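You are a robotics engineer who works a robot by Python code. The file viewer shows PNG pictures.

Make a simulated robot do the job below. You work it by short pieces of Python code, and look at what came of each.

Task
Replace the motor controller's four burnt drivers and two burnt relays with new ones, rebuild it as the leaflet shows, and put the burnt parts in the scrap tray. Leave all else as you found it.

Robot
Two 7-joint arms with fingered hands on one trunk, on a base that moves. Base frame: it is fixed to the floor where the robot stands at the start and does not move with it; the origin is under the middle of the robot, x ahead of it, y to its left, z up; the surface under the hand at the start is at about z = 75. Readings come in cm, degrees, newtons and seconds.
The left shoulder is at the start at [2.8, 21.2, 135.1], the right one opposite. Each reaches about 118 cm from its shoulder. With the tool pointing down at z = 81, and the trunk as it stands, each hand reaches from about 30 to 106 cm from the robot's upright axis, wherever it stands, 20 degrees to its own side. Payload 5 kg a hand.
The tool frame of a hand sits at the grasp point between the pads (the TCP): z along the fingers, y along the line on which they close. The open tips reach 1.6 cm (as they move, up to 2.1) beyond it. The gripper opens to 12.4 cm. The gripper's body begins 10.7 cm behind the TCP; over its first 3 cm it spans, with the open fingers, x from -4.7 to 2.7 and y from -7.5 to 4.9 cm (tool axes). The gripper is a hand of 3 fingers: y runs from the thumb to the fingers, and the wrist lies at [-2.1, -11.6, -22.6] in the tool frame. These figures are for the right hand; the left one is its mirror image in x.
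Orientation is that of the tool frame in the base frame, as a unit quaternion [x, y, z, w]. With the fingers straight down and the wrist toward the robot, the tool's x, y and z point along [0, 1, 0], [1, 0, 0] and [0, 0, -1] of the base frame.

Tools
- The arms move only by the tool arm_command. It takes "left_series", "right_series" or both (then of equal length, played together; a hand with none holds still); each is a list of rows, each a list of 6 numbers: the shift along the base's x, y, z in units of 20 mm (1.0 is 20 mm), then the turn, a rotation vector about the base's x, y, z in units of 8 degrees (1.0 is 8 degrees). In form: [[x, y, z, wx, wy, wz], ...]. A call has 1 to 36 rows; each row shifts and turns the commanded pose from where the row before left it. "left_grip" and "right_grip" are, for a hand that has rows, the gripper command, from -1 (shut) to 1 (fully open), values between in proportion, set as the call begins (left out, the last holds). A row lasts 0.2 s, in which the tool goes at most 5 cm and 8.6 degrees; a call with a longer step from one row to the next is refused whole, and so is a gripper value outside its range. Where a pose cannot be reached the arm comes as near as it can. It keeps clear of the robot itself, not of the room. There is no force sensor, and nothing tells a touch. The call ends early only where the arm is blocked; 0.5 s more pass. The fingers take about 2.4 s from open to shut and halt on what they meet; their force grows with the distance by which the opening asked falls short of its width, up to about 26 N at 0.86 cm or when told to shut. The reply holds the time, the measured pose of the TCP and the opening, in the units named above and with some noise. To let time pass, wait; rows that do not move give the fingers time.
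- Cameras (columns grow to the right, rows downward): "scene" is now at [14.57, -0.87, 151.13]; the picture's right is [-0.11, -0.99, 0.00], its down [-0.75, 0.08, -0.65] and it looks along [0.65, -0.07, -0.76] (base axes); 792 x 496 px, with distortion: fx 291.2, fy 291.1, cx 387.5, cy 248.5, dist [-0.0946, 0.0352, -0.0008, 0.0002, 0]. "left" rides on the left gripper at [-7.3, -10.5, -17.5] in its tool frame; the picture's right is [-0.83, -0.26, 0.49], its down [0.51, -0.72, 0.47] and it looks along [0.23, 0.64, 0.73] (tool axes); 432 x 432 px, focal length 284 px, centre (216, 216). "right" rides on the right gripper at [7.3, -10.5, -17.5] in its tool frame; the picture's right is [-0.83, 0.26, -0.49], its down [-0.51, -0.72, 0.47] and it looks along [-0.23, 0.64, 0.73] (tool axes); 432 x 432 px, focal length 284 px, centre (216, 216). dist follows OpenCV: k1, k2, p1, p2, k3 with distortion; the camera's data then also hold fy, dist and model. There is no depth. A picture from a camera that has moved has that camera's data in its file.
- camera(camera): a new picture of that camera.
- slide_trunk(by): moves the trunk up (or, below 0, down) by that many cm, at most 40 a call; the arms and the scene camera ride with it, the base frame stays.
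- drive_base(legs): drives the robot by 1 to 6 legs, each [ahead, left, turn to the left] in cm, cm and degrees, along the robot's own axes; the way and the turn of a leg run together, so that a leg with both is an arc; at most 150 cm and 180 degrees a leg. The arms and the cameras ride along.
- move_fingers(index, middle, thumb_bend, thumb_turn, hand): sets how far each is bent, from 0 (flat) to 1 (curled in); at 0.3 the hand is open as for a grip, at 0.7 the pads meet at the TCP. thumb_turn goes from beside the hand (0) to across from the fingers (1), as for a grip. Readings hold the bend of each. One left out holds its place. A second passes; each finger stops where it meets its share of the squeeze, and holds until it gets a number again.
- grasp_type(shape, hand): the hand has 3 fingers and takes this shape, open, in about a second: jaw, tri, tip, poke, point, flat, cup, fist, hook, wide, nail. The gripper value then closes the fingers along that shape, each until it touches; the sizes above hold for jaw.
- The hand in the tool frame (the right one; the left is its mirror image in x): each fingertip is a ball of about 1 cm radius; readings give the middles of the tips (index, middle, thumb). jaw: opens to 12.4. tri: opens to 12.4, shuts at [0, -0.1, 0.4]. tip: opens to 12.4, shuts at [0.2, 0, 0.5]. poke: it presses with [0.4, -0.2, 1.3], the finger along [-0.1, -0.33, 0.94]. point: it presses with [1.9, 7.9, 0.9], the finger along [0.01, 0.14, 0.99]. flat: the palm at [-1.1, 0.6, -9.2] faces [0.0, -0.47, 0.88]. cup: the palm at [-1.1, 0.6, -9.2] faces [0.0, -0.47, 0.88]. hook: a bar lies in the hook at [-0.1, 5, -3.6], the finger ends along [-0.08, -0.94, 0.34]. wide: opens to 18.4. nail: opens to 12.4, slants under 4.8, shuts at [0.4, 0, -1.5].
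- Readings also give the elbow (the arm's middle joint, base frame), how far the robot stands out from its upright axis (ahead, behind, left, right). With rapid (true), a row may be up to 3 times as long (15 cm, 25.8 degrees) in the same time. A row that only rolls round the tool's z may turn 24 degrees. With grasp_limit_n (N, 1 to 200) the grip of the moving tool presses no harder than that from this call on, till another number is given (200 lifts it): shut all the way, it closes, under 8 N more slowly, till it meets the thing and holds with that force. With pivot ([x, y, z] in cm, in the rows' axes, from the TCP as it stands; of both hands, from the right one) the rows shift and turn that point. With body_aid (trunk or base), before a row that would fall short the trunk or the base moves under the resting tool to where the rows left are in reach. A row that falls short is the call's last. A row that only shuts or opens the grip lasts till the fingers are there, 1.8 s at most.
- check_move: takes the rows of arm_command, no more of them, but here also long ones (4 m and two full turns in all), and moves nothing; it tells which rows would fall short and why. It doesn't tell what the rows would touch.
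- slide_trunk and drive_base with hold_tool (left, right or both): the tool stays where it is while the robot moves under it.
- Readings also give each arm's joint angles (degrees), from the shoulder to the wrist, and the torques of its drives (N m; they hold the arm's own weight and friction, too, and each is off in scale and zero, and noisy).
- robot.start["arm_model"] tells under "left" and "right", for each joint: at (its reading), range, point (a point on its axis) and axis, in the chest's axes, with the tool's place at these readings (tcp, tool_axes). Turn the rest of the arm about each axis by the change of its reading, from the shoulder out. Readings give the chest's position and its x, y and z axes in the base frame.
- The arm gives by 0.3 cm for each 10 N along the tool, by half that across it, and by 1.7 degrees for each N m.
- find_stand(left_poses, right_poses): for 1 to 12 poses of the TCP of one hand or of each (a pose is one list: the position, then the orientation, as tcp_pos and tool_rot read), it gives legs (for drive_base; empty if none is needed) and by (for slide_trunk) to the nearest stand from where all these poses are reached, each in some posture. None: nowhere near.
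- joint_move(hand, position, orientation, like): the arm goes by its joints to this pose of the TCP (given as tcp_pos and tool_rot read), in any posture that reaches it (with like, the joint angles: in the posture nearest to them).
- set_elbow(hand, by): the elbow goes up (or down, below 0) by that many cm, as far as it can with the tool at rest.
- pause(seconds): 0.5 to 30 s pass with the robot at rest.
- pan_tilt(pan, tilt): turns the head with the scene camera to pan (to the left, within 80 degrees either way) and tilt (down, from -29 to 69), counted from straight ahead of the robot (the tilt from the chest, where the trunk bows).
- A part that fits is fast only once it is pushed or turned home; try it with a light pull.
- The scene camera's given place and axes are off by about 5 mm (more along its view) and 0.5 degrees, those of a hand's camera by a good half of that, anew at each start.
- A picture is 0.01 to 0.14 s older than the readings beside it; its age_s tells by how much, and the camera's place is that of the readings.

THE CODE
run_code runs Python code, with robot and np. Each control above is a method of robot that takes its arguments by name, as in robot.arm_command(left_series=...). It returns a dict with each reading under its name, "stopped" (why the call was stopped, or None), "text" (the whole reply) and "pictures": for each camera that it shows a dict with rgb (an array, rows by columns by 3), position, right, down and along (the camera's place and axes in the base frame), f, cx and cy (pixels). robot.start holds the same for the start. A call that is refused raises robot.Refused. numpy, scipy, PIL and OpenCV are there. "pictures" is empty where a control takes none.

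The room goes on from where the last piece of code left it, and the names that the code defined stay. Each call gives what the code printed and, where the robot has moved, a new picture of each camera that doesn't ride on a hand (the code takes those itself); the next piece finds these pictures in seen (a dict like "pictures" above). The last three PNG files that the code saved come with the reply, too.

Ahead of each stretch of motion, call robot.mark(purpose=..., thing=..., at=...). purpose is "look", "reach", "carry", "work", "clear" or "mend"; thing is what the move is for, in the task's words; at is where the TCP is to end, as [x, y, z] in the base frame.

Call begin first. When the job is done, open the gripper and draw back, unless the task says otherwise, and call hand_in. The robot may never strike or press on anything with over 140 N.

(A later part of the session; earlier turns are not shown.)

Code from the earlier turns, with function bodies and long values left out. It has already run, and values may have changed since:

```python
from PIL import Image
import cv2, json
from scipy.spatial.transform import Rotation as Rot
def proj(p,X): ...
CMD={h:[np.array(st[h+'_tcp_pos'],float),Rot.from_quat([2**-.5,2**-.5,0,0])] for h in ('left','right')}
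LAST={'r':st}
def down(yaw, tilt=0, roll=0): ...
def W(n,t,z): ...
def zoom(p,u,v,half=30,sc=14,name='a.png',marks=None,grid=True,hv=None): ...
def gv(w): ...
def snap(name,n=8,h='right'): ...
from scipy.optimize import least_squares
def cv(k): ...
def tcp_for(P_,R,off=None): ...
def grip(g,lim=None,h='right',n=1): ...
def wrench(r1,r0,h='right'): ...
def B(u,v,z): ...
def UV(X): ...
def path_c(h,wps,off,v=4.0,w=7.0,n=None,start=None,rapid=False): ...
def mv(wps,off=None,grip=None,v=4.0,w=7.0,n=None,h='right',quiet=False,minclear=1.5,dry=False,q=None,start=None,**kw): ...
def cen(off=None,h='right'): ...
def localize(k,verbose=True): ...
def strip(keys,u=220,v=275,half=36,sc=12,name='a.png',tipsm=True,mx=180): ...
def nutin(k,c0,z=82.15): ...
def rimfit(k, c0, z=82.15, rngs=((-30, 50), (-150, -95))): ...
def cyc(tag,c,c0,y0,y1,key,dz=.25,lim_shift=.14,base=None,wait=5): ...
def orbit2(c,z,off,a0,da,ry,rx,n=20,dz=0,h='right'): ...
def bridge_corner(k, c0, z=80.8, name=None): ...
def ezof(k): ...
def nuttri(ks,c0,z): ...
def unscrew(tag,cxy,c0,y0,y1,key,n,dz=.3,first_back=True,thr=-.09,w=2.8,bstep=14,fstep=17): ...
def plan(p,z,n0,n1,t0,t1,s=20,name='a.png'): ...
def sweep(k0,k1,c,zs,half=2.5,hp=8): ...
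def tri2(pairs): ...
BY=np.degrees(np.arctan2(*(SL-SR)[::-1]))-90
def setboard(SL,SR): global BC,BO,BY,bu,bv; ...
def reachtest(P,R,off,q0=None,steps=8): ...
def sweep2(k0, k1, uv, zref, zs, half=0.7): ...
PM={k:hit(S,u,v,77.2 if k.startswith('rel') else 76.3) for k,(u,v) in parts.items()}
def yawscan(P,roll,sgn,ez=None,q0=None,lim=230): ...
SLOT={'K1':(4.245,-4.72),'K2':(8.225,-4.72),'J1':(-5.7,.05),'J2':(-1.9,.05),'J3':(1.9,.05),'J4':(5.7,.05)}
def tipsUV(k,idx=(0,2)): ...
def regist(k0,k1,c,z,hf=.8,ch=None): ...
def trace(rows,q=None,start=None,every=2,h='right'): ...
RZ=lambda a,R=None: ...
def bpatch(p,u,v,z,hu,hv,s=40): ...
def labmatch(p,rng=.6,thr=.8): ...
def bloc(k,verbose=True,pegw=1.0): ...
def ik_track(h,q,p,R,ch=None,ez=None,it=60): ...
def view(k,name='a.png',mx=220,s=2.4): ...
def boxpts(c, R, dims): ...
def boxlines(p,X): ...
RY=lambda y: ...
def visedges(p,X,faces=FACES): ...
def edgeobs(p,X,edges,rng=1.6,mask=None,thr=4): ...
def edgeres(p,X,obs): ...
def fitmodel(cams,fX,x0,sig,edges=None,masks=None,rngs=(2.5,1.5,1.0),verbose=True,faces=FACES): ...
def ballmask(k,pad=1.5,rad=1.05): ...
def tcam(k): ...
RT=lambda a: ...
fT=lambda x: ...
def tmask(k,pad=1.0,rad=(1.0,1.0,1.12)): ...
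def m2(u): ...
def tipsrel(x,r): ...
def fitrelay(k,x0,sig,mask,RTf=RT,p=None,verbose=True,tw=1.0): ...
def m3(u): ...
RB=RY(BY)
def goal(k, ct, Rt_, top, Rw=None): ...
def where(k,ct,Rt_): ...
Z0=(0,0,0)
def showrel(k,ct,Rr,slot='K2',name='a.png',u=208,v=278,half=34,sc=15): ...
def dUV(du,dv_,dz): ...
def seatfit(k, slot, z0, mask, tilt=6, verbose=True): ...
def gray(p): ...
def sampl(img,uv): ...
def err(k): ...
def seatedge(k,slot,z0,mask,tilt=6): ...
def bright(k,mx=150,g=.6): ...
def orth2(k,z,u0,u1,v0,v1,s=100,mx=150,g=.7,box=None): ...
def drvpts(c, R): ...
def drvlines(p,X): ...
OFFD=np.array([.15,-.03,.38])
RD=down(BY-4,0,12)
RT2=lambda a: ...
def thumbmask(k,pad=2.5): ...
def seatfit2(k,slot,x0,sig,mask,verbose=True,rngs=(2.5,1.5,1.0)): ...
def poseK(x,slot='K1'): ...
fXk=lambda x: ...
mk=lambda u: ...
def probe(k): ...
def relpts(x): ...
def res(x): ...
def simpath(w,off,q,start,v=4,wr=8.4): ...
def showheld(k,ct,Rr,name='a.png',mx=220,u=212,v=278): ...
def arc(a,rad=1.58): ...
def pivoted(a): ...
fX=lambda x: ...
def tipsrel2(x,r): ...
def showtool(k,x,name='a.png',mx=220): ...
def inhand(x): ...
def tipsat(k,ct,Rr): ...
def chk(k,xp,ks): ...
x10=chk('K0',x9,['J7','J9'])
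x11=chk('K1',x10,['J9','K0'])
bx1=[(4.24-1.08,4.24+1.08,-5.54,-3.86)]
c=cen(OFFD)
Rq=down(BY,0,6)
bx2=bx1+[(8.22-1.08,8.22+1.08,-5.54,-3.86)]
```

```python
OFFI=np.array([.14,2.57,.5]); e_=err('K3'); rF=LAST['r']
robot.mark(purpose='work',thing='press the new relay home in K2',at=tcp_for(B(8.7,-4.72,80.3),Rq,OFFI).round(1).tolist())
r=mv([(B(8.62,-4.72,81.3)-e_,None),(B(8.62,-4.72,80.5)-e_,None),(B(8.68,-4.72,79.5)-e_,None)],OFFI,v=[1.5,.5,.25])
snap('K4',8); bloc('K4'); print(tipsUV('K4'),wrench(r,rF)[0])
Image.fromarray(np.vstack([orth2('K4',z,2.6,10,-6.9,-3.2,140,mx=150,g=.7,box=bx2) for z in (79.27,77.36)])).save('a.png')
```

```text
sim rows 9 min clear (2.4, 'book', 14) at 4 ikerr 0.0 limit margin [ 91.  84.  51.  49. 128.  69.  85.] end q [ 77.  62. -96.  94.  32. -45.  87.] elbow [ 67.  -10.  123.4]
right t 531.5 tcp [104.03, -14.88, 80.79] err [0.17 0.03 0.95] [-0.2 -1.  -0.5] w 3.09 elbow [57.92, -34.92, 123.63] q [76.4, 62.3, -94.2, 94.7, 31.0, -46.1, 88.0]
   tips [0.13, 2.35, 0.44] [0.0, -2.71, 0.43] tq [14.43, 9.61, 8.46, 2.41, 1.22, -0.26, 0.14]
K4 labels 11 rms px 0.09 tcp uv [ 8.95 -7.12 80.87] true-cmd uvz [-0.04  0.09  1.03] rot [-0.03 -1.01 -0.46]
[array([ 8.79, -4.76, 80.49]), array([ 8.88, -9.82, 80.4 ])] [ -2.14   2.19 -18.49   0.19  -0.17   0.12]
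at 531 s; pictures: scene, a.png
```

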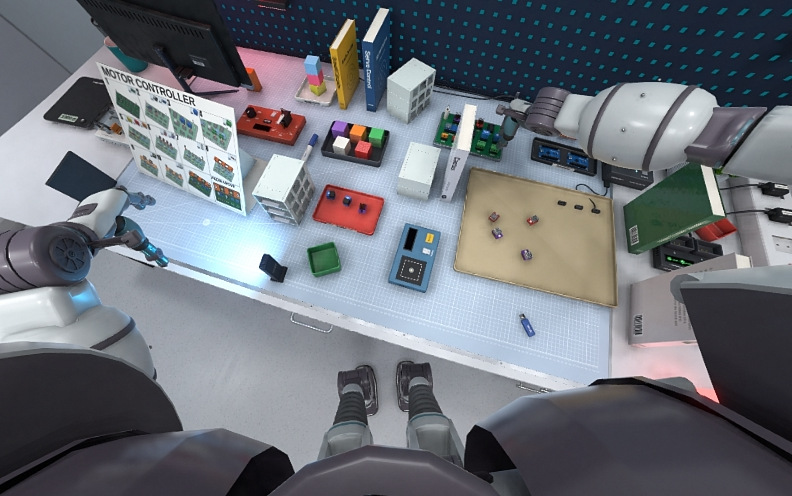

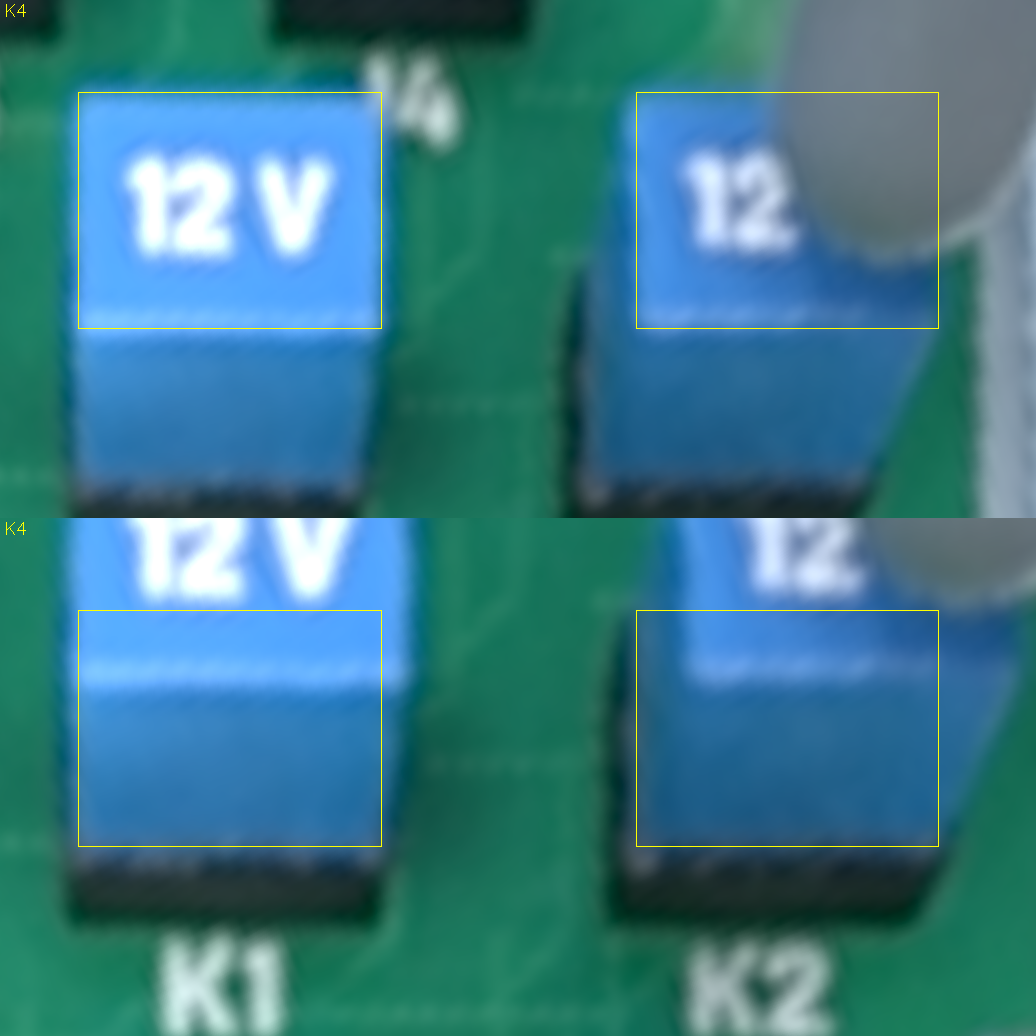

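```python
def togrip(slot,roll,via=[],vv=[]):
    global RD,rF
    RD=down(BY-4,0,roll); u0=SLOT[slot][0]
    robot.mark(purpose='reach',thing='burnt driver '+slot,at=tcp_for(B(u0,.6,78.75),RD,OFFD).round(1).tolist())
    e_=dUV(-.02,-.06,.07)
    r=mv(via+[(B(u0,.55,81.8)-e_,RD),(B(u0,.6,80.2)-e_,RD)],OFFD,v=vv+[2.5,1.2],grip=gv(2.6),grasp_limit_n=26)
    k=slot+'a'; snap(k,6); bloc(k); e_=err(k)
    r=mv([(B(u0+.03,.58,78.76)-e_,RD)],OFFD,v=.6,quiet=True); rF=r
    k=slot+'b'; snap(k,6); bloc(k); print(tipsUV(k))
    r=grip(-1,15)
    k=slot+'c'; snap(k,6); bloc(k); print(tipsUV(k),wrench(r,rF)[0])
    strip([slot+'b',slot+'c'],215,283,36,10)
print(SLOT)
c=cen(OFFD)
for rl in (8,10,12): mv([(c+[0,0,2.5],None),(B(1.9,.55,81.8),down(BY-4,0,rl)),(B(1.9,.6,78.7),None)],OFFD,dry=True)
```

```text
{'K1': (4.245, -4.72), 'K2': (8.225, -4.72), 'J1': (-5.7, 0.05), 'J2': (-1.9, 0.05), 'J3': (1.9, 0.05), 'J4': (5.7, 0.05)}
sim rows 6 min clear (1.2, 'book', 14) at 2 ikerr 0.0 limit margin [ 90.  73.  53.  48. 125.  68.  87.] end q [ 78.  50. -93.  79.  38. -45.  85.] elbow [ 71.4  -1.7 120.7]
sim rows 6 min clear (1.4, 'book', 14) at 2 ikerr 0.0 limit margin [ 90.  74.  53.  48. 125.  68.  86.] end q [ 78.  51. -93.  79.  38. -43.  86.] elbow [ 71.1  -2.2 120.6]
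sim rows 6 min clear (1.6, 'book', 14) at 2 ikerr 0.0 limit margin [ 91.  75.  53.  48. 125.  68.  86.] end q [ 77.  52. -92.  79.  38. -41.  86.] elbow [ 70.8  -2.7 120.5]
at 531 s; pictures: none, as the robot has not moved
```

```python
via=[(c+[0,0,2.3],None),(B(5.8,-1.8,82.6),down(BY-2,0,11))]
mv(via+[(B(1.9,.55,81.8),down(BY-4,0,13)),(B(1.9,.6,78.7),None)],OFFD,dry=True)
togrip('J3',13,via,[1.2,3])
```

```text
sim rows 6 min clear (2.8, 'book', 14) at 0 ikerr 0.0 limit margin [ 91.  75.  53.  49. 124.  68.  85.] end q [ 77.  52. -92.  79.  38. -40.  87.] elbow [ 70.7  -2.9 120.5]
sim rows 9 min clear (2.5, 'book', 14) at 0 ikerr 0.01 limit margin [ 91.  76.  52.  48. 124.  69.  86.] end q [ 78.  53. -92.  80.  39. -41.  86.] elbow [ 70.7  -3.4 121.2]
right t 533.8 tcp [113.88, -11.51, 80.54] err [0.1  0.16 0.07] [-0.   0.5 -0.5] w 2.77 elbow [64.58, -29.82, 121.24] q [77.9, 52.4, -92.3, 80.0, 39.2, -41.2, 86.3]
   tips [0.23, 2.28, 0.52] [-0.06, -2.35, 0.28] tq [32.95, 11.61, 18.84, 2.18, -0.67, 0.13, 0.29]
J3a labels 7 rms px 0.09 tcp uv [ 2.04  0.66 80.56] true-cmd uvz [-0.11 -0.01  0.09] rot [ 0.2   0.48 -0.23]
J3b labels 6 rms px 0.1 tcp uv [ 2.25  0.53 79.09] true-cmd uvz [-0.02 -0.08  0.09] rot [ 0.17  0.5  -0.25]
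[array([ 2.08,  2.83, 78.62]), array([ 2.07, -1.81, 78.83])]
grip 536.1 1.08 [[0.28, 1.44, 0.54], [-1.2, -0.44, -5.75], [0.08, -1.78, 0.32]] [113.61, -11.57, 79.18] None
J3c labels 7 rms px 0.13 tcp uv [ 2.22  0.44 79.16] true-cmd uvz [-0.06 -0.17  0.15] rot [ 0.21  0.57 -0.25]
[array([ 1.93,  1.9 , 78.68]), array([ 1.94, -1.33, 78.88])] [ 1.07 -0.59 -1.3   0.05  0.5   0.25]
zoom origin 179 247 scale 10
zoom origin 179 247 scale 10
at 536 s; pictures: scene, a.png
```

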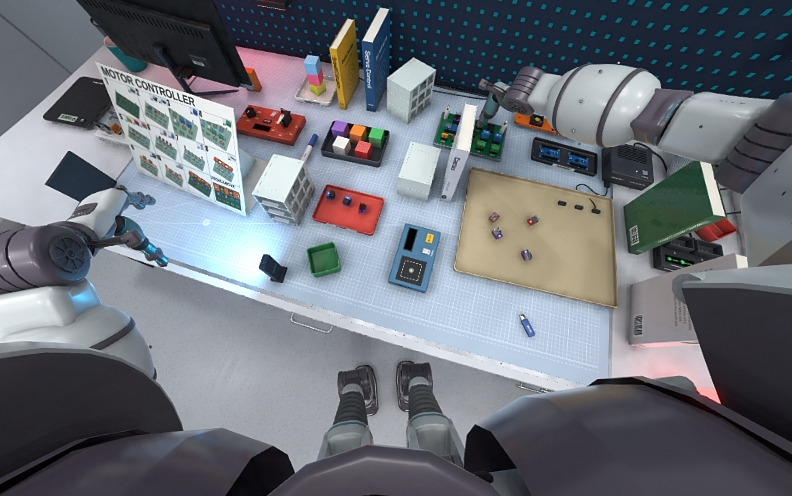

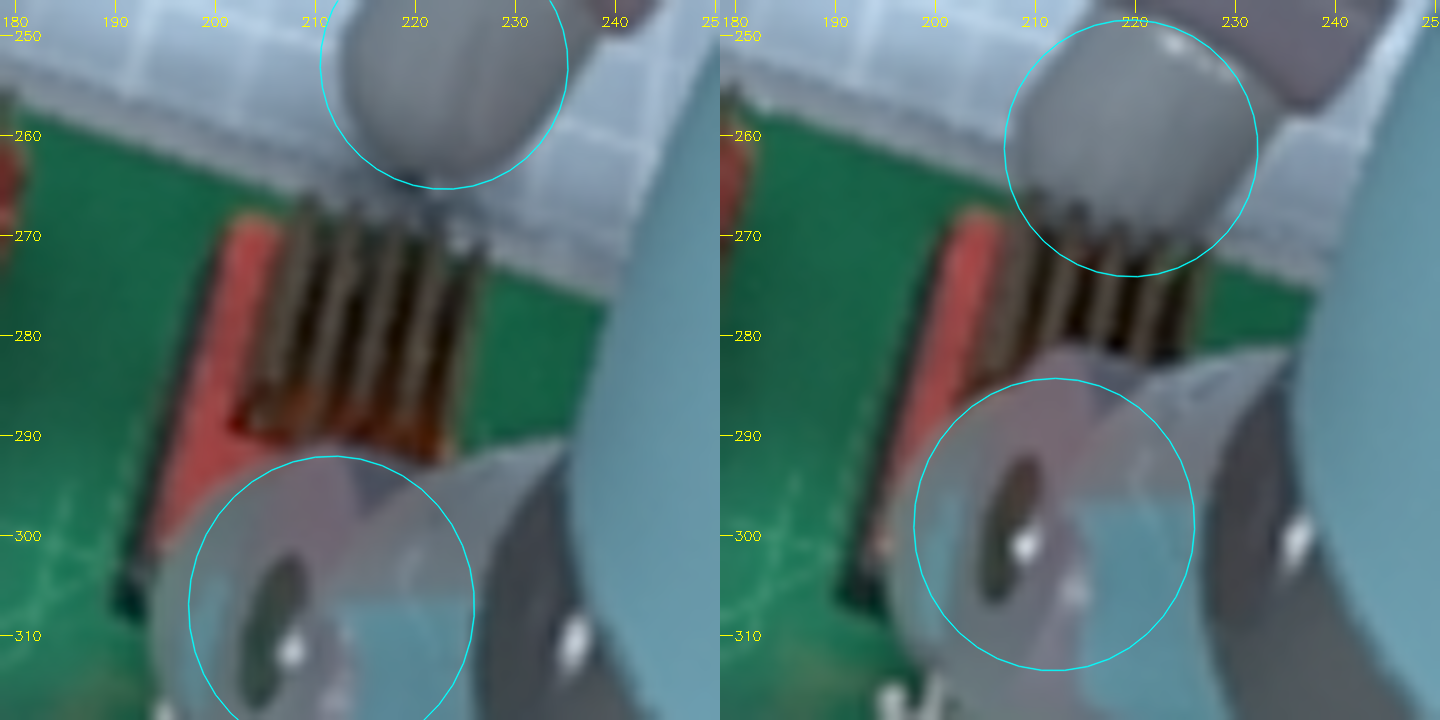

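```python
def pull1(slot):
    c=cen(OFFD)
    robot.mark(purpose='work',thing='pull burnt driver %s out of its socket'%slot,at=(CMD['right'][0]+[0,0,1.4]).round(1).tolist())
    r=mv([(c+[0,0,.5],RD),(c+[0,0,.62],RZ(-2.5,RD)),(c+[0,0,.78],RZ(1.5,RD)),(c+[0,0,.9],RD)],OFFD,v=[.2,.15,.15,.15],quiet=True)
    k=slot+'d'; snap(k,6); localize(k); bloc(k); print(tipsUV(k),wrench(r,rF)[0])
    strip([slot+'c',slot+'d'],215,283,36,10)
pull1('J3')
```

```text
J3d pegs 23 rms 0.85 dv [-0.11 -0.03  0.17  0.03 -0.1   0.2 ] true [113.71 -11.71  80.21] true-cmd [0.04 0.04 0.3 ] [0.03 0.3  0.1 ]
J3d labels 8 rms px 0.1 tcp uv [ 2.18  0.63 80.22] true-cmd uvz [-0.09  0.02  0.31] rot [0.05 0.35 0.02]
[array([ 1.91,  1.93, 79.78]), array([ 1.95, -1.12, 79.9 ])] [ 2.02 -0.57 -0.3   0.23  0.7   0.38]
zoom origin 179 247 scale 10
zoom origin 179 247 scale 10
at 538 s; pictures: scene, a.png
```

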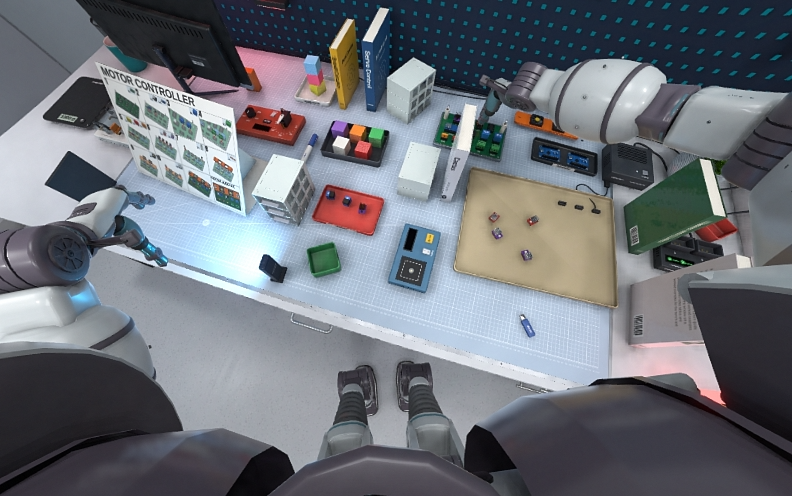

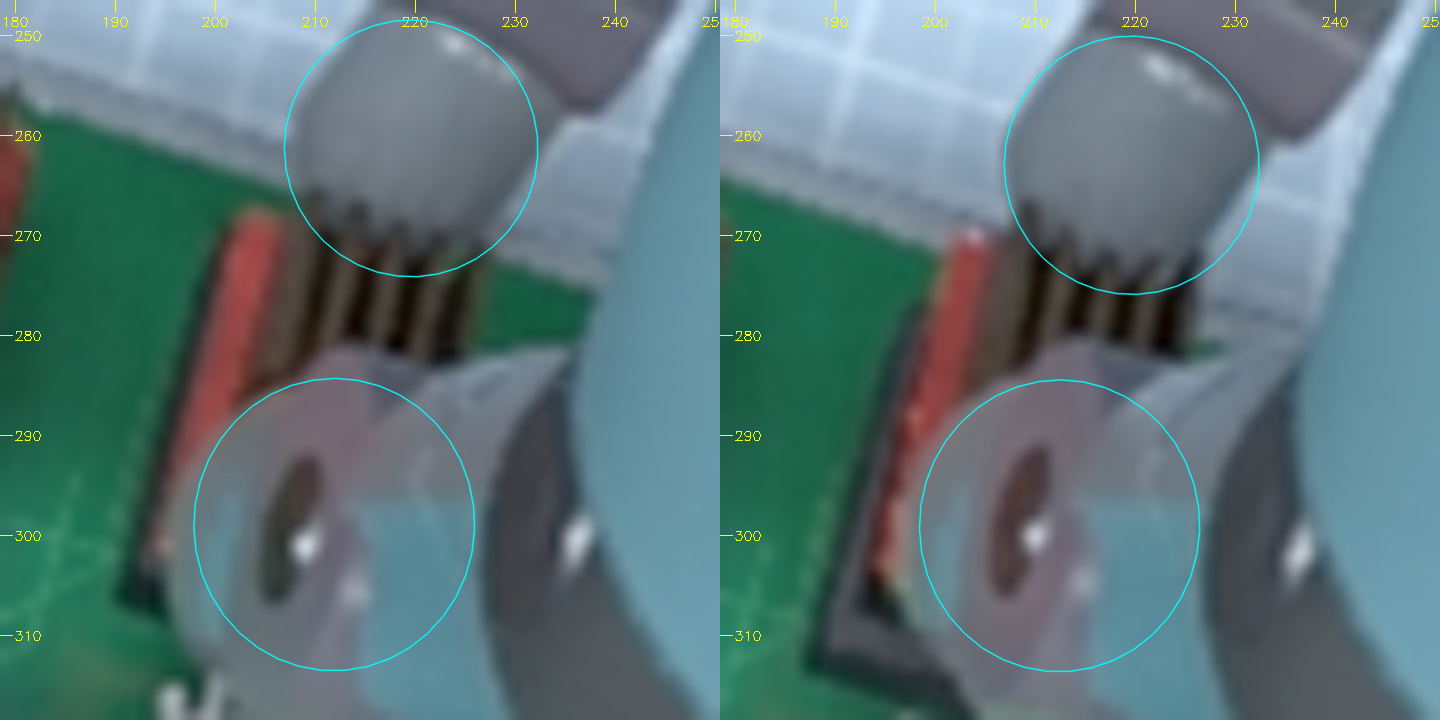

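```python
def totray(slot,t_,roll,via=None):
    c=cen(OFFD); R_=lambda y: down(y,0,roll)
    wps=(via or [(c+[0,0,3.5],None),(W(104,27.5,85.5),R_(-22))])+[(W(96,24.5,86),R_(-14)),(W(80,23,86.5),R_(-3)),(W(67.5,35,85),R_(-3)),(W(66,50,83.5),R_(-10)),(W(65.4,t_,80.5),R_(-20)),(W(65.4,t_,77.62),None)]
    vv=[3]+[4.4]*(len(wps)-3)+[4,1.2]
    return wps,vv
wps,vv=totray('J3',66.7,13); mv(wps,OFFD,v=vv,dry=True)
rows,end=path_c('right',wps,OFFD,vv,7.0); trace(rows,every=3);
```

```text
sim rows 25 min clear (4.1, 'book', 14) at 0 ikerr 0.0 limit margin [ 89.  47.  48.   7. 123.  24.  56.] end q [ 63.  24. -94. 110.   9. -88. 116.] elbow [ 68.2  17.3 105.4]
0 [109.6  32.3  81.6] -27 q [ 79  53 -93  81  39 -41  86] elbow [ 70.7  -3.8 121.9] (4.1, 'book', 14) 0.0
3 [103.   26.8  85.9] -21 q [ 80  65 -94  96  40 -40  82] elbow [ 66.1 -11.9 125.8] (6.5, 'book', 14) 0.0
6 [90.8 22.9 86.6] -10 q [ 77  78 -96 112  35 -35  79] elbow [ 59.2 -19.  128.8] (11.6, 'book', 14) 0.0
9 [78.9 23.2 86.8] -3 q [ 73  85 -98 126  24 -35  83] elbow [ 54.7 -22.3 130.6] (11.1, 'book', 21) 0.0
12 [69.2 31.9 85.7] -3 q [ 68  76 -99 136   9 -51  98] elbow [ 58.8 -18.8 125.9] (4.3, 'book', 21) 0.0
15 [66.2 43.9 84.5] -7 q [ 66  57 -98 135   8 -71 106] elbow [ 66.1  -7.9 117.2] (5.9, 'book', 18) 0.0
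18 [65.7 57.2 82.9] -14 q [ 66  37 -94 125  10 -85 112] elbow [ 69.7   6.9 110.1] (6.7, 'cab1', 21) 0.0
21 [65.4 66.5 80.7] -20 q [ 64  24 -93 113  11 -91 116] elbow [ 68.9  17.3 106.4] (8.7, 'cab3', 14) 0.0
24 [65.4 66.5 78. ] -20 q [ 63  24 -94 110   9 -88 116] elbow [ 68.2  17.3 105.4] (6.8, 'cab3', 14) 0.0
at 538 s; pictures: none, as the robot has not moved
```

```python
robot.mark(purpose='carry',thing='burnt driver J3 to the scrap tray',at=tcp_for(*wps[-2][:1],wps[-2][1],OFFD).round(1).tolist()[:2]+[78.0])
r=mv(wps,OFFD,v=vv,grip=-1,grasp_limit_n=10)
robot.mark(purpose='clear',thing='burnt driver J3 in the scrap tray',at=CMD['right'][0].round(1).tolist())
r=grip(gv(2.8))
snap('K5',3); view('K5')
ims=[]
for k in ['I7','J1']:
    ims.append(cv2.resize(bright(k,230,.8)['rgb'][200:432,0:232],None,fx=3.2,fy=3.2,interpolation=cv2.INTER_CUBIC))
Image.fromarray(np.hstack(ims)).save('b.png')
```

```text
sim rows 25 min clear (4.1, 'book', 14) at 0 ikerr 0.0 limit margin [ 89.  47.  48.   7. 123.  24.  56.] end q [ 63.  24. -94. 110.   9. -88. 116.] elbow [ 68.2  17.3 105.4]
right t 543.5 tcp [85.7, 36.83, 77.99] err [-0.07  0.16  0.03] [ 0.1  0.1 -0.2] w 0.77 elbow [69.88, -9.76, 105.33] q [62.6, 23.3, -93.3, 110.3, 9.1, -88.8, 116.3]
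   tips [0.38, 1.43, 0.56] [0.1, -1.84, 0.41] tq [25.45, -0.14, 15.08, 9.84, -1.2, -0.62, 0.28]
grip 545.4 3.0 [[0.06, 2.43, 0.56], [-1.34, -0.5, -5.79], [0.04, -2.53, 0.31]] [85.69, 36.74, 77.91] None
at 545 s; pictures: scene, a.png, b.png
```

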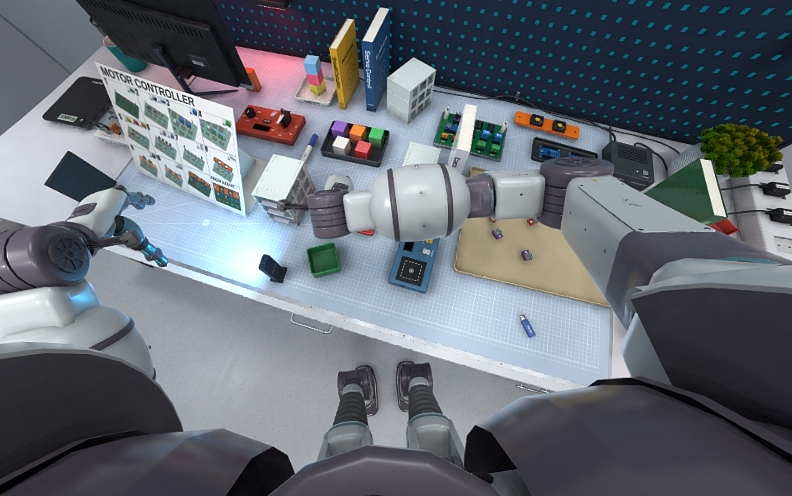

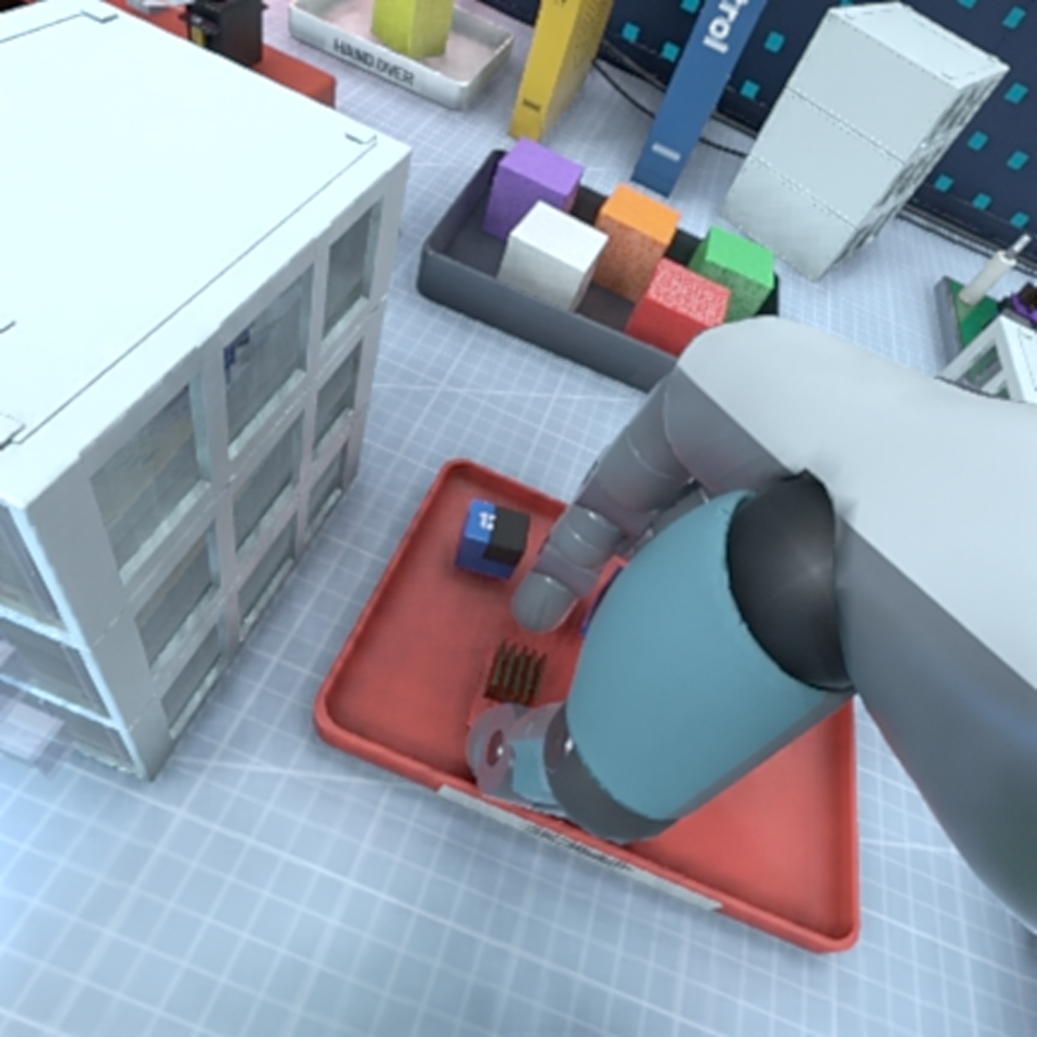

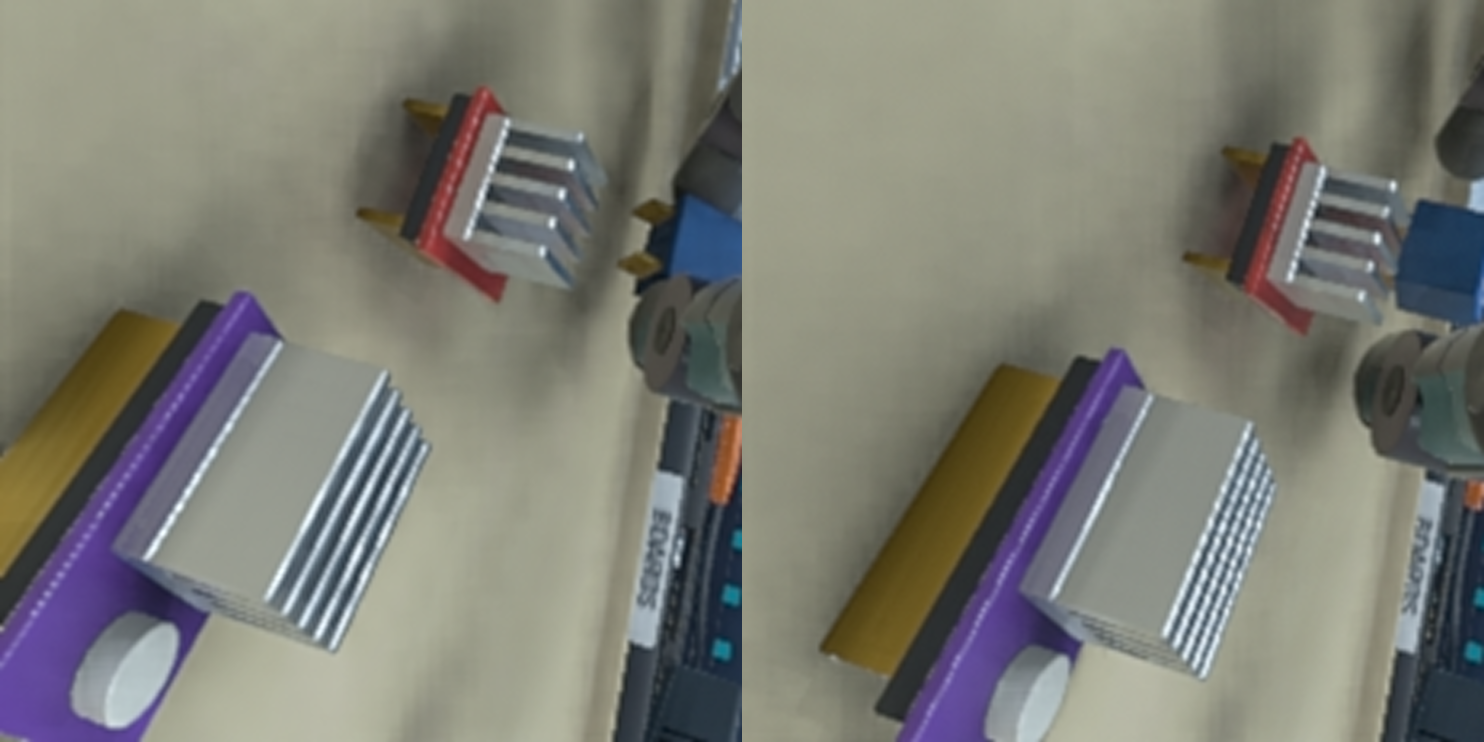

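```python
zoom(bright('J1',200,.7),95,368,80,7,'a.png',hv=68); zoom(bright('J1',200,.7),172,274,42,12,'b.png'); zoom(bright('I7',200,.7),70,358,72,7,'c.png',hv=76);
```

```text
zoom origin 15 300 scale 7
zoom origin 130 232 scale 12
zoom origin -2 282 scale 7
at 545 s; pictures: a.png, b.png, c.png
```

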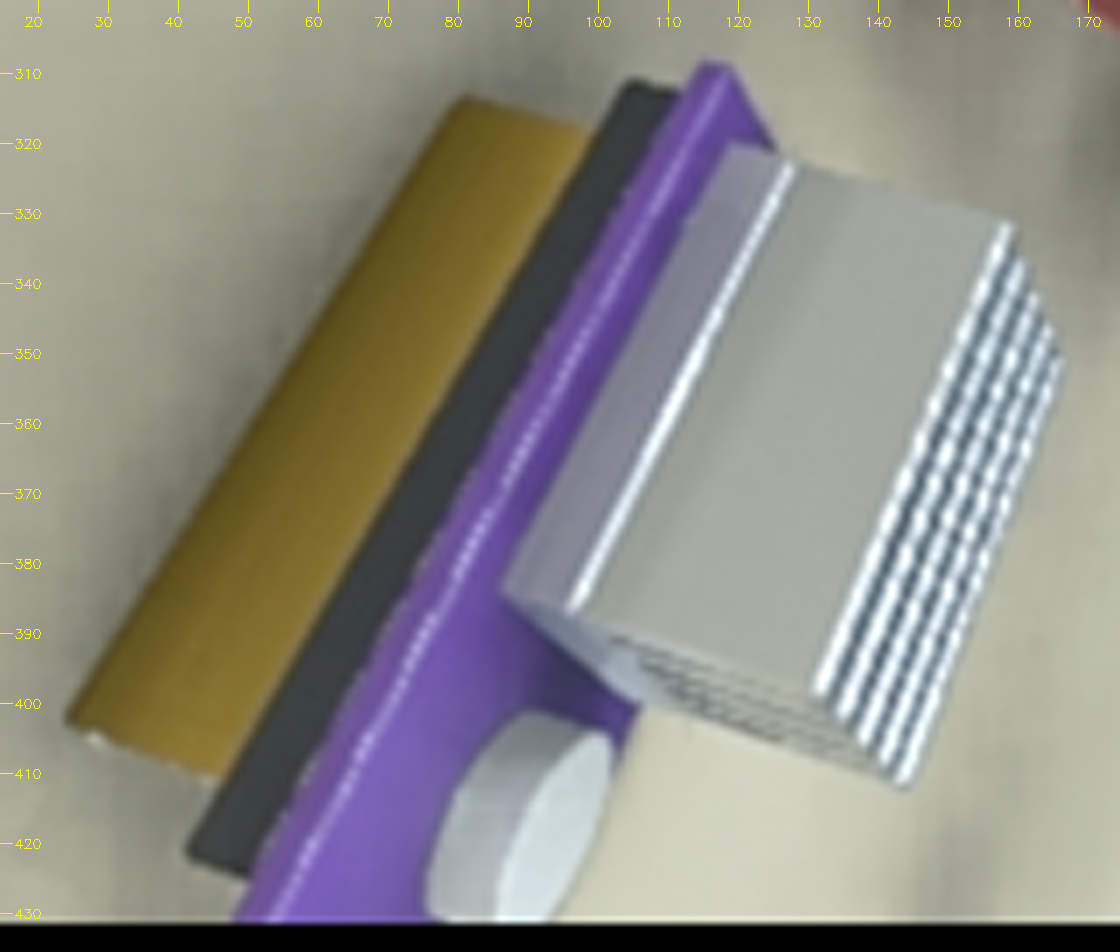

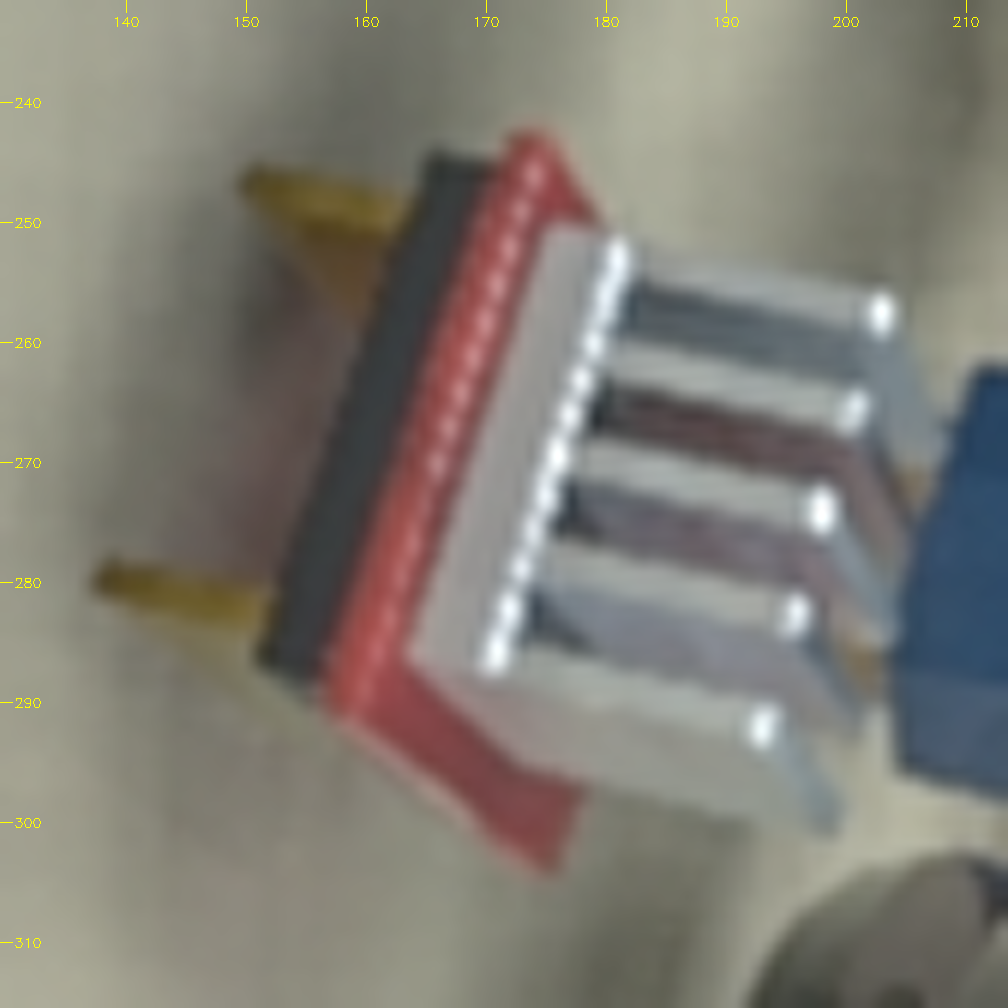

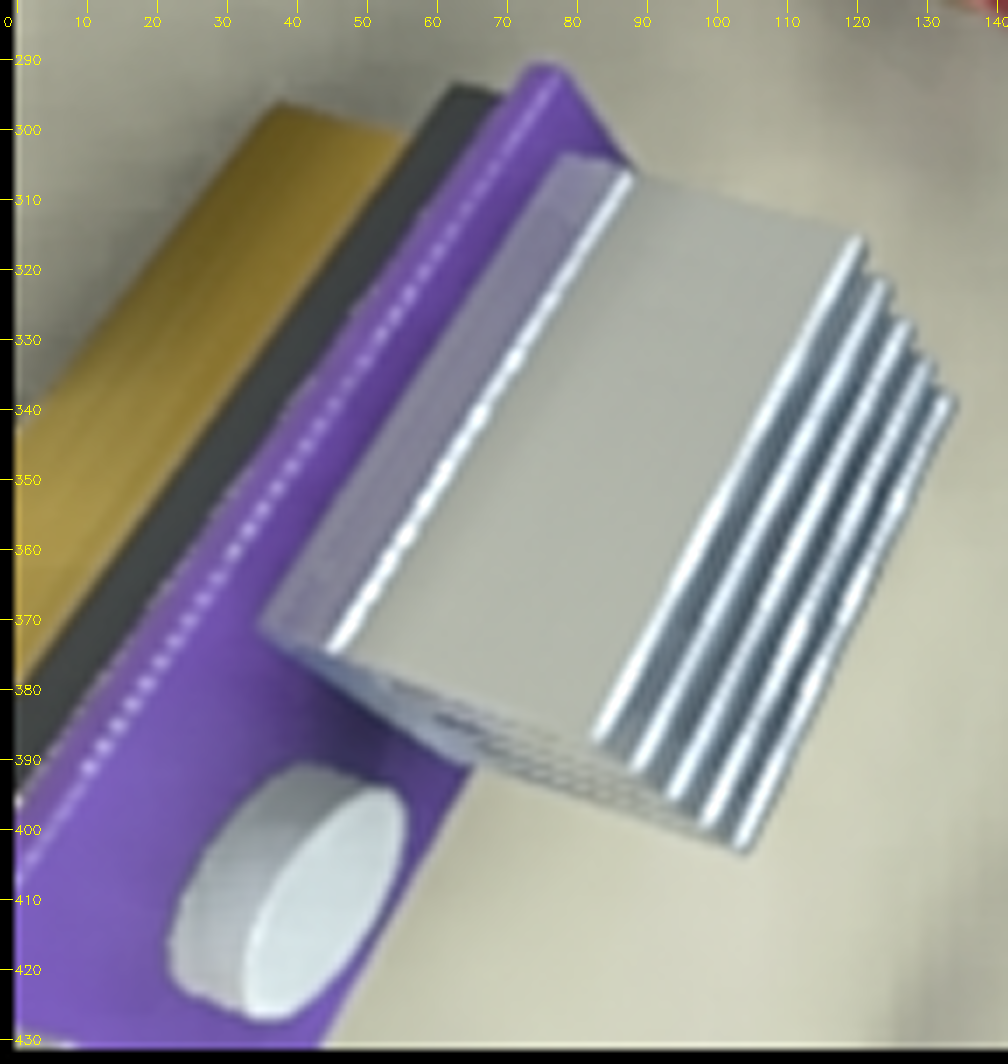

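```python
names=['bw','bl','bt','kw','kl','kt','bx','m0','m1','mh','hw','h0','h1','hh','dy','dh']
g0=dict(bw=1.03,bl=1.435,bt=.12,kw=.92,kl=1.33,kt=.2,bx=.7,m0=-1.1,m1=1.1,mh=.65,hw=.72,h0=-.2,h1=1.33,hh=1.03,dy=-.78,dh=.2)
def mp(g,nm):
    G=type('G',(),g); zb=-G.bt-G.kt-G.mh
    return dict(blBL=(-G.bx-.08,G.m1,zb),blFL=(-G.bx-.08,G.m0,zb),blRc=(G.bx,G.m1,zb),blLc=(-G.bx,G.m1,zb),kBL=(-G.kw,G.kl,-G.bt-G.kt),kFL=(-G.kw,-G.kl,-G.bt-G.kt),kBR=(G.kw,G.kl,-G.bt-G.kt),
      bBLb=(-G.bw,G.bl,-G.bt),bBL=(-G.bw,G.bl,0),bBR=(G.bw,G.bl,0),bFL=(-G.bw,-G.bl,0),sBL=(-G.hw,G.h1,0),sFL=(-G.hw,G.h0,0),sBR=(G.hw,G.h1,0),
      tBL=(-G.hw,G.h1,G.hh),tFL=(-G.hw,G.h0,G.hh),tFR=(G.hw,G.h0,G.hh),tBR=(G.hw,G.h1,G.hh),dot=(0,G.dy,G.dh))[nm]
obs=[('J1',0,dict(blBL=(80.6,313),blFL=(23.8,402.3),kBL=(104.3,310.7),kFL=(41,421.7),bBLb=(114.2,308.2),bBL=(119,308.5),sBL=(118.8,319.8),sFL=(86,384),tBL=(158.3,330.8),tFL=(130.5,399),tFR=(144.5,412.5),tBR=(167,351),dot=(93.7,418))),
 ('I7',0,dict(blBL=(37,296),kBL=(62.3,293.2),bBL=(77.3,290.3),sBL=(77.8,303.3),sFL=(34.3,371.3),tBL=(120.8,314.8),tFL=(82,387.5),tFR=(104.5,404),tBR=(134.5,338.5),dot=(44,410.5))),
 ('J1',1,dict(blRc=(149.5,246.3),blLc=(137.2,279.5),kBR=(165.2,243.8),kBL=(150.5,286.3),bBR=(174.8,241.8),bBL=(159,291.8),bFL=(175.8,304.8),sBR=(175,250.2),sBL=(163.3,286),tBR=(204,256),tBL=(193.5,293.5),tFL=(199.5,301.3)))]
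def res(x):
    g=dict(zip(names,x[:16])); z=x[16]; P=[x[17:20],x[20:23]]; o=[]
    for k,i,d in obs:
        p=cv(k); sh=x[23:26] if k=='I7' else np.zeros(3)
        X=np.array([mp(g,n_) for n_ in d]); o.append(((proj(p,np.r_[P[i][:2],z]+sh+RY(P[i][2]).apply(X))-np.array(list(d.values())))/.5).ravel())
    o.append([(g['bw']-1.03)/.02,(g['bl']-1.435)/.02]); o.append((x[:16]-[g0[n_] for n_ in names])/.3); o.append(x[23:26]/.08)
    return np.concatenate(o)
s=least_squares(res,[g0[n_] for n_ in names]+[76.45,*PM['purA'][:2],22,*PM['redA'][:2],130,0,0,0],loss='soft_l1')
GD=dict(zip(names,s.x[:16])); print({k:round(v,2) for k,v in GD.items()}); print(s.x[16:].round(2),np.sqrt((s.fun**2).mean()).round(2)); print('mat z',s.x[16]-GD['bt']-GD['kt']-GD['mh'])
ks=['K3','H8','K4','J5']
Image.fromarray(np.hstack([orth2(k,77.33,4.2,7.2,-1.9,2.0,120,mx=110,g=.8,box=[(5-.1,5+.1,-1.1,1.2),(6.4-.1,6.4+.1,-1.1,1.2)]) for k in ks])).save('a.png')
```

```text
{'bw': np.float64(1.04), 'bl': np.float64(1.43), 'bt': np.float64(0.16), 'kw': np.float64(0.9), 'kl': np.float64(1.32), 'kt': np.float64(0.3), 'bx': np.float64(0.71), 'm0': np.float64(-1.11), 'm1': np.float64(1.13), 'mh': np.float64(0.69), 'hw': np.float64(0.76), 'h0': np.float64(-0.4), 'h1': np.float64(1.23), 'hh': np.float64(1.22), 'dy': np.float64(-0.92), 'dh': np.float64(0.27)}
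[ 76.52  74.82  -7.75  22.33  80.05  -8.09 130.22  -0.01   0.04  -0.03] 0.65
mat z 75.38291699383431
at 545 s; pictures: a.png
```

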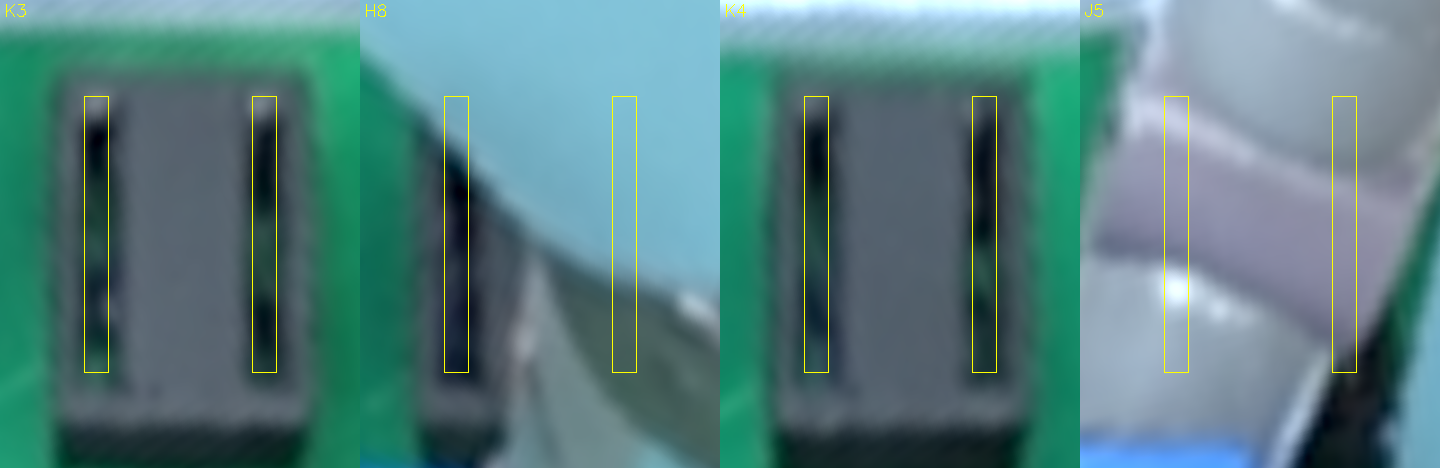

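```python
G=type('G',(),GD)
def drvpts(c,R):
    return np.vstack([boxpts(c,R,(2*G.bw,2*G.bl,G.bt)),boxpts(np.array(c)+R.apply([0,(G.h0+G.h1)/2,G.hh]),R,(2*G.hw,G.h1-G.h0,G.hh))])
ks=['G3','K3','G2','I3','E2','K4']
for k in ks: bloc(k,False)
ims=[]
for z,v in ((77.75,0.0),):
  for sl in ('J2','J1'):
    row=[]
    for k in ['G3','K3','G2','I3']:
        p=cv(k); X=drvpts(B(SLOT[sl][0],v,z),RB); uv=proj(p,X).mean(0); row.append(zoom(bright(k,170,.7),uv[0],uv[1],24,7.5.__int__()+1,None,marks=drvlines(p,X),grid=False))
    ims.append(np.hstack(row))
Image.fromarray(np.vstack(ims)).save('a.png')
```

```text
zoom origin 95 251 scale 8
zoom origin 84 172 scale 8
zoom origin 178 184 scale 8
zoom origin 181 194 scale 8
zoom origin 54 234 scale 8
zoom origin 44 153 scale 8
zoom origin 173 156 scale 8
zoom origin 166 163 scale 8
at 545 s; pictures: a.png
```

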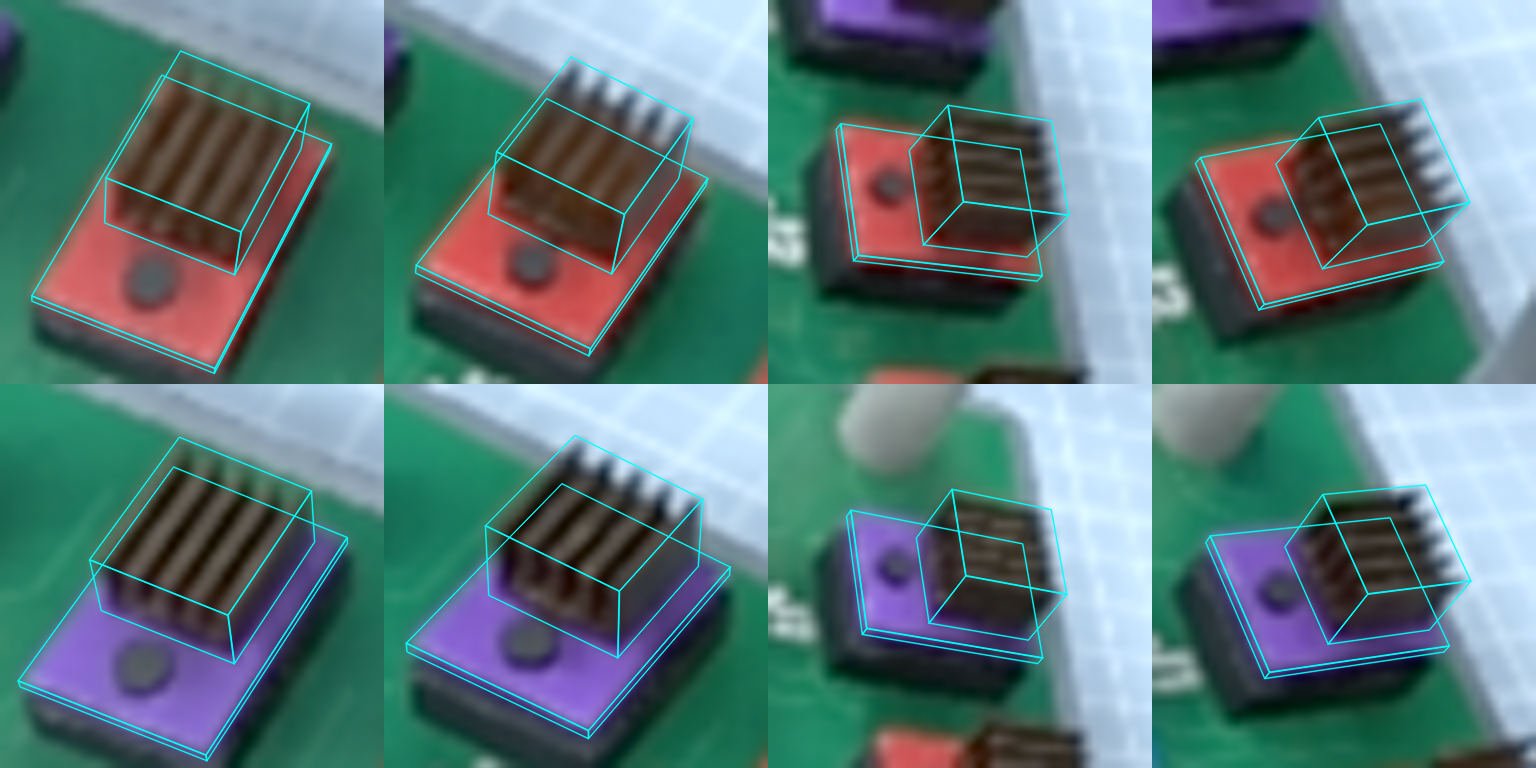

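```python
from scipy.spatial import ConvexHull
def inhull(U,pad=1.0):
    h=ConvexHull(U); return lambda u: (h.equations[:,:2]@u+h.equations[:,2]).max()<pad
def dotc(k,X0,dark=True,r=3.6):
    p=cv(k); u=proj(p,X0[None]).ravel(); img=p['rgbf']; sat=(img.max(2)-img.min(2))/(img.max(2)+1)
    for it in range(6):
        yy,xx=np.mgrid[int(u[1])-7:int(u[1])+9,int(u[0])-7:int(u[0])+9]; w=np.exp(-(np.hypot(xx-u[0],yy-u[1])/r)**6)
        s_=sat[yy,xx]; a=np.clip(np.percentile(s_,70)*.8-s_,0,None)*w; u=np.array([(a*xx).sum(),(a*yy).sum()])/a.sum()
    return u
for sl,ks in (('J1',['G3','K3','G2','I3','D0','D6','K4']),('J2',['G3','K3','G2','I3','D0','D6','K4']),('J3',['G3','K3','G2','D0','D6','K4']),('J4',['G3','D0','F8'])):
    cams=[cv(k) for k in ks]; u0=SLOT[sl][0]
    fB=lambda x: boxpts(B(x[0],x[1],x[2]),RB*Rot.from_euler('z',x[3],degrees=True),(x[4],x[5],.15))
    masks=[inhull(proj(p,drvpts(B(u0,0,77.72),RB)[8:]),1.0) for p in cams]
    ed=[[e for e,c_ in visedges(p,fB([u0,0,77.72,0,2,2.8])).items() if c_==1] for p in cams]
    x=fitmodel(cams,fB,[u0,0,77.72,0,2.0,2.8],[.3,.3,.3,3,.2,.2],edges=ed,masks=masks,rngs=(1.5,1.0))
    U=[dotc(k,B(u0,-.88,77.9)) for k in ks]
    s=least_squares(lambda a: np.concatenate([proj(p,B(*a)[None]).ravel()-u for p,u in zip(cams,U)]),[u0,-.88,77.9]); print(sl,'dot',s.x.round(2),np.abs(s.fun).max().round(2))
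```

```text
fit [-5.65 -0.   77.86 -0.77  2.01  2.83] sd [0.01 0.01 0.01 0.16 0.   0.02] n [64, 57, 36, 40, 48, 53, 54] rms px 0.18
J1 dot [-5.6  -0.89 78.22] 4.72
fit [-1.87  0.   77.85 -0.26  2.05  2.84] sd [0.   0.01 0.01 0.15 0.   0.02] n [64, 54, 41, 44, 47, 54, 52] rms px 0.16
J2 dot [-1.85 -0.89 78.04] 0.32
fit [ 1.93 -0.02 77.87 -0.19  2.05  2.83] sd [0.   0.01 0.01 0.17 0.   0.03] n [75, 61, 42, 46, 62, 58] rms px 0.25
J3 dot [ 1.94 -0.89 78.04] 0.26
fit [ 5.73 -0.   77.8  -0.22  2.05  2.8 ] sd [0.   0.1  0.01 0.24 0.01 0.19] n [61, 56, 40] rms px 0.2
J4 dot [ 5.74 -0.87 77.98] 0.2
at 545 s; pictures: none, as the robot has not moved
```

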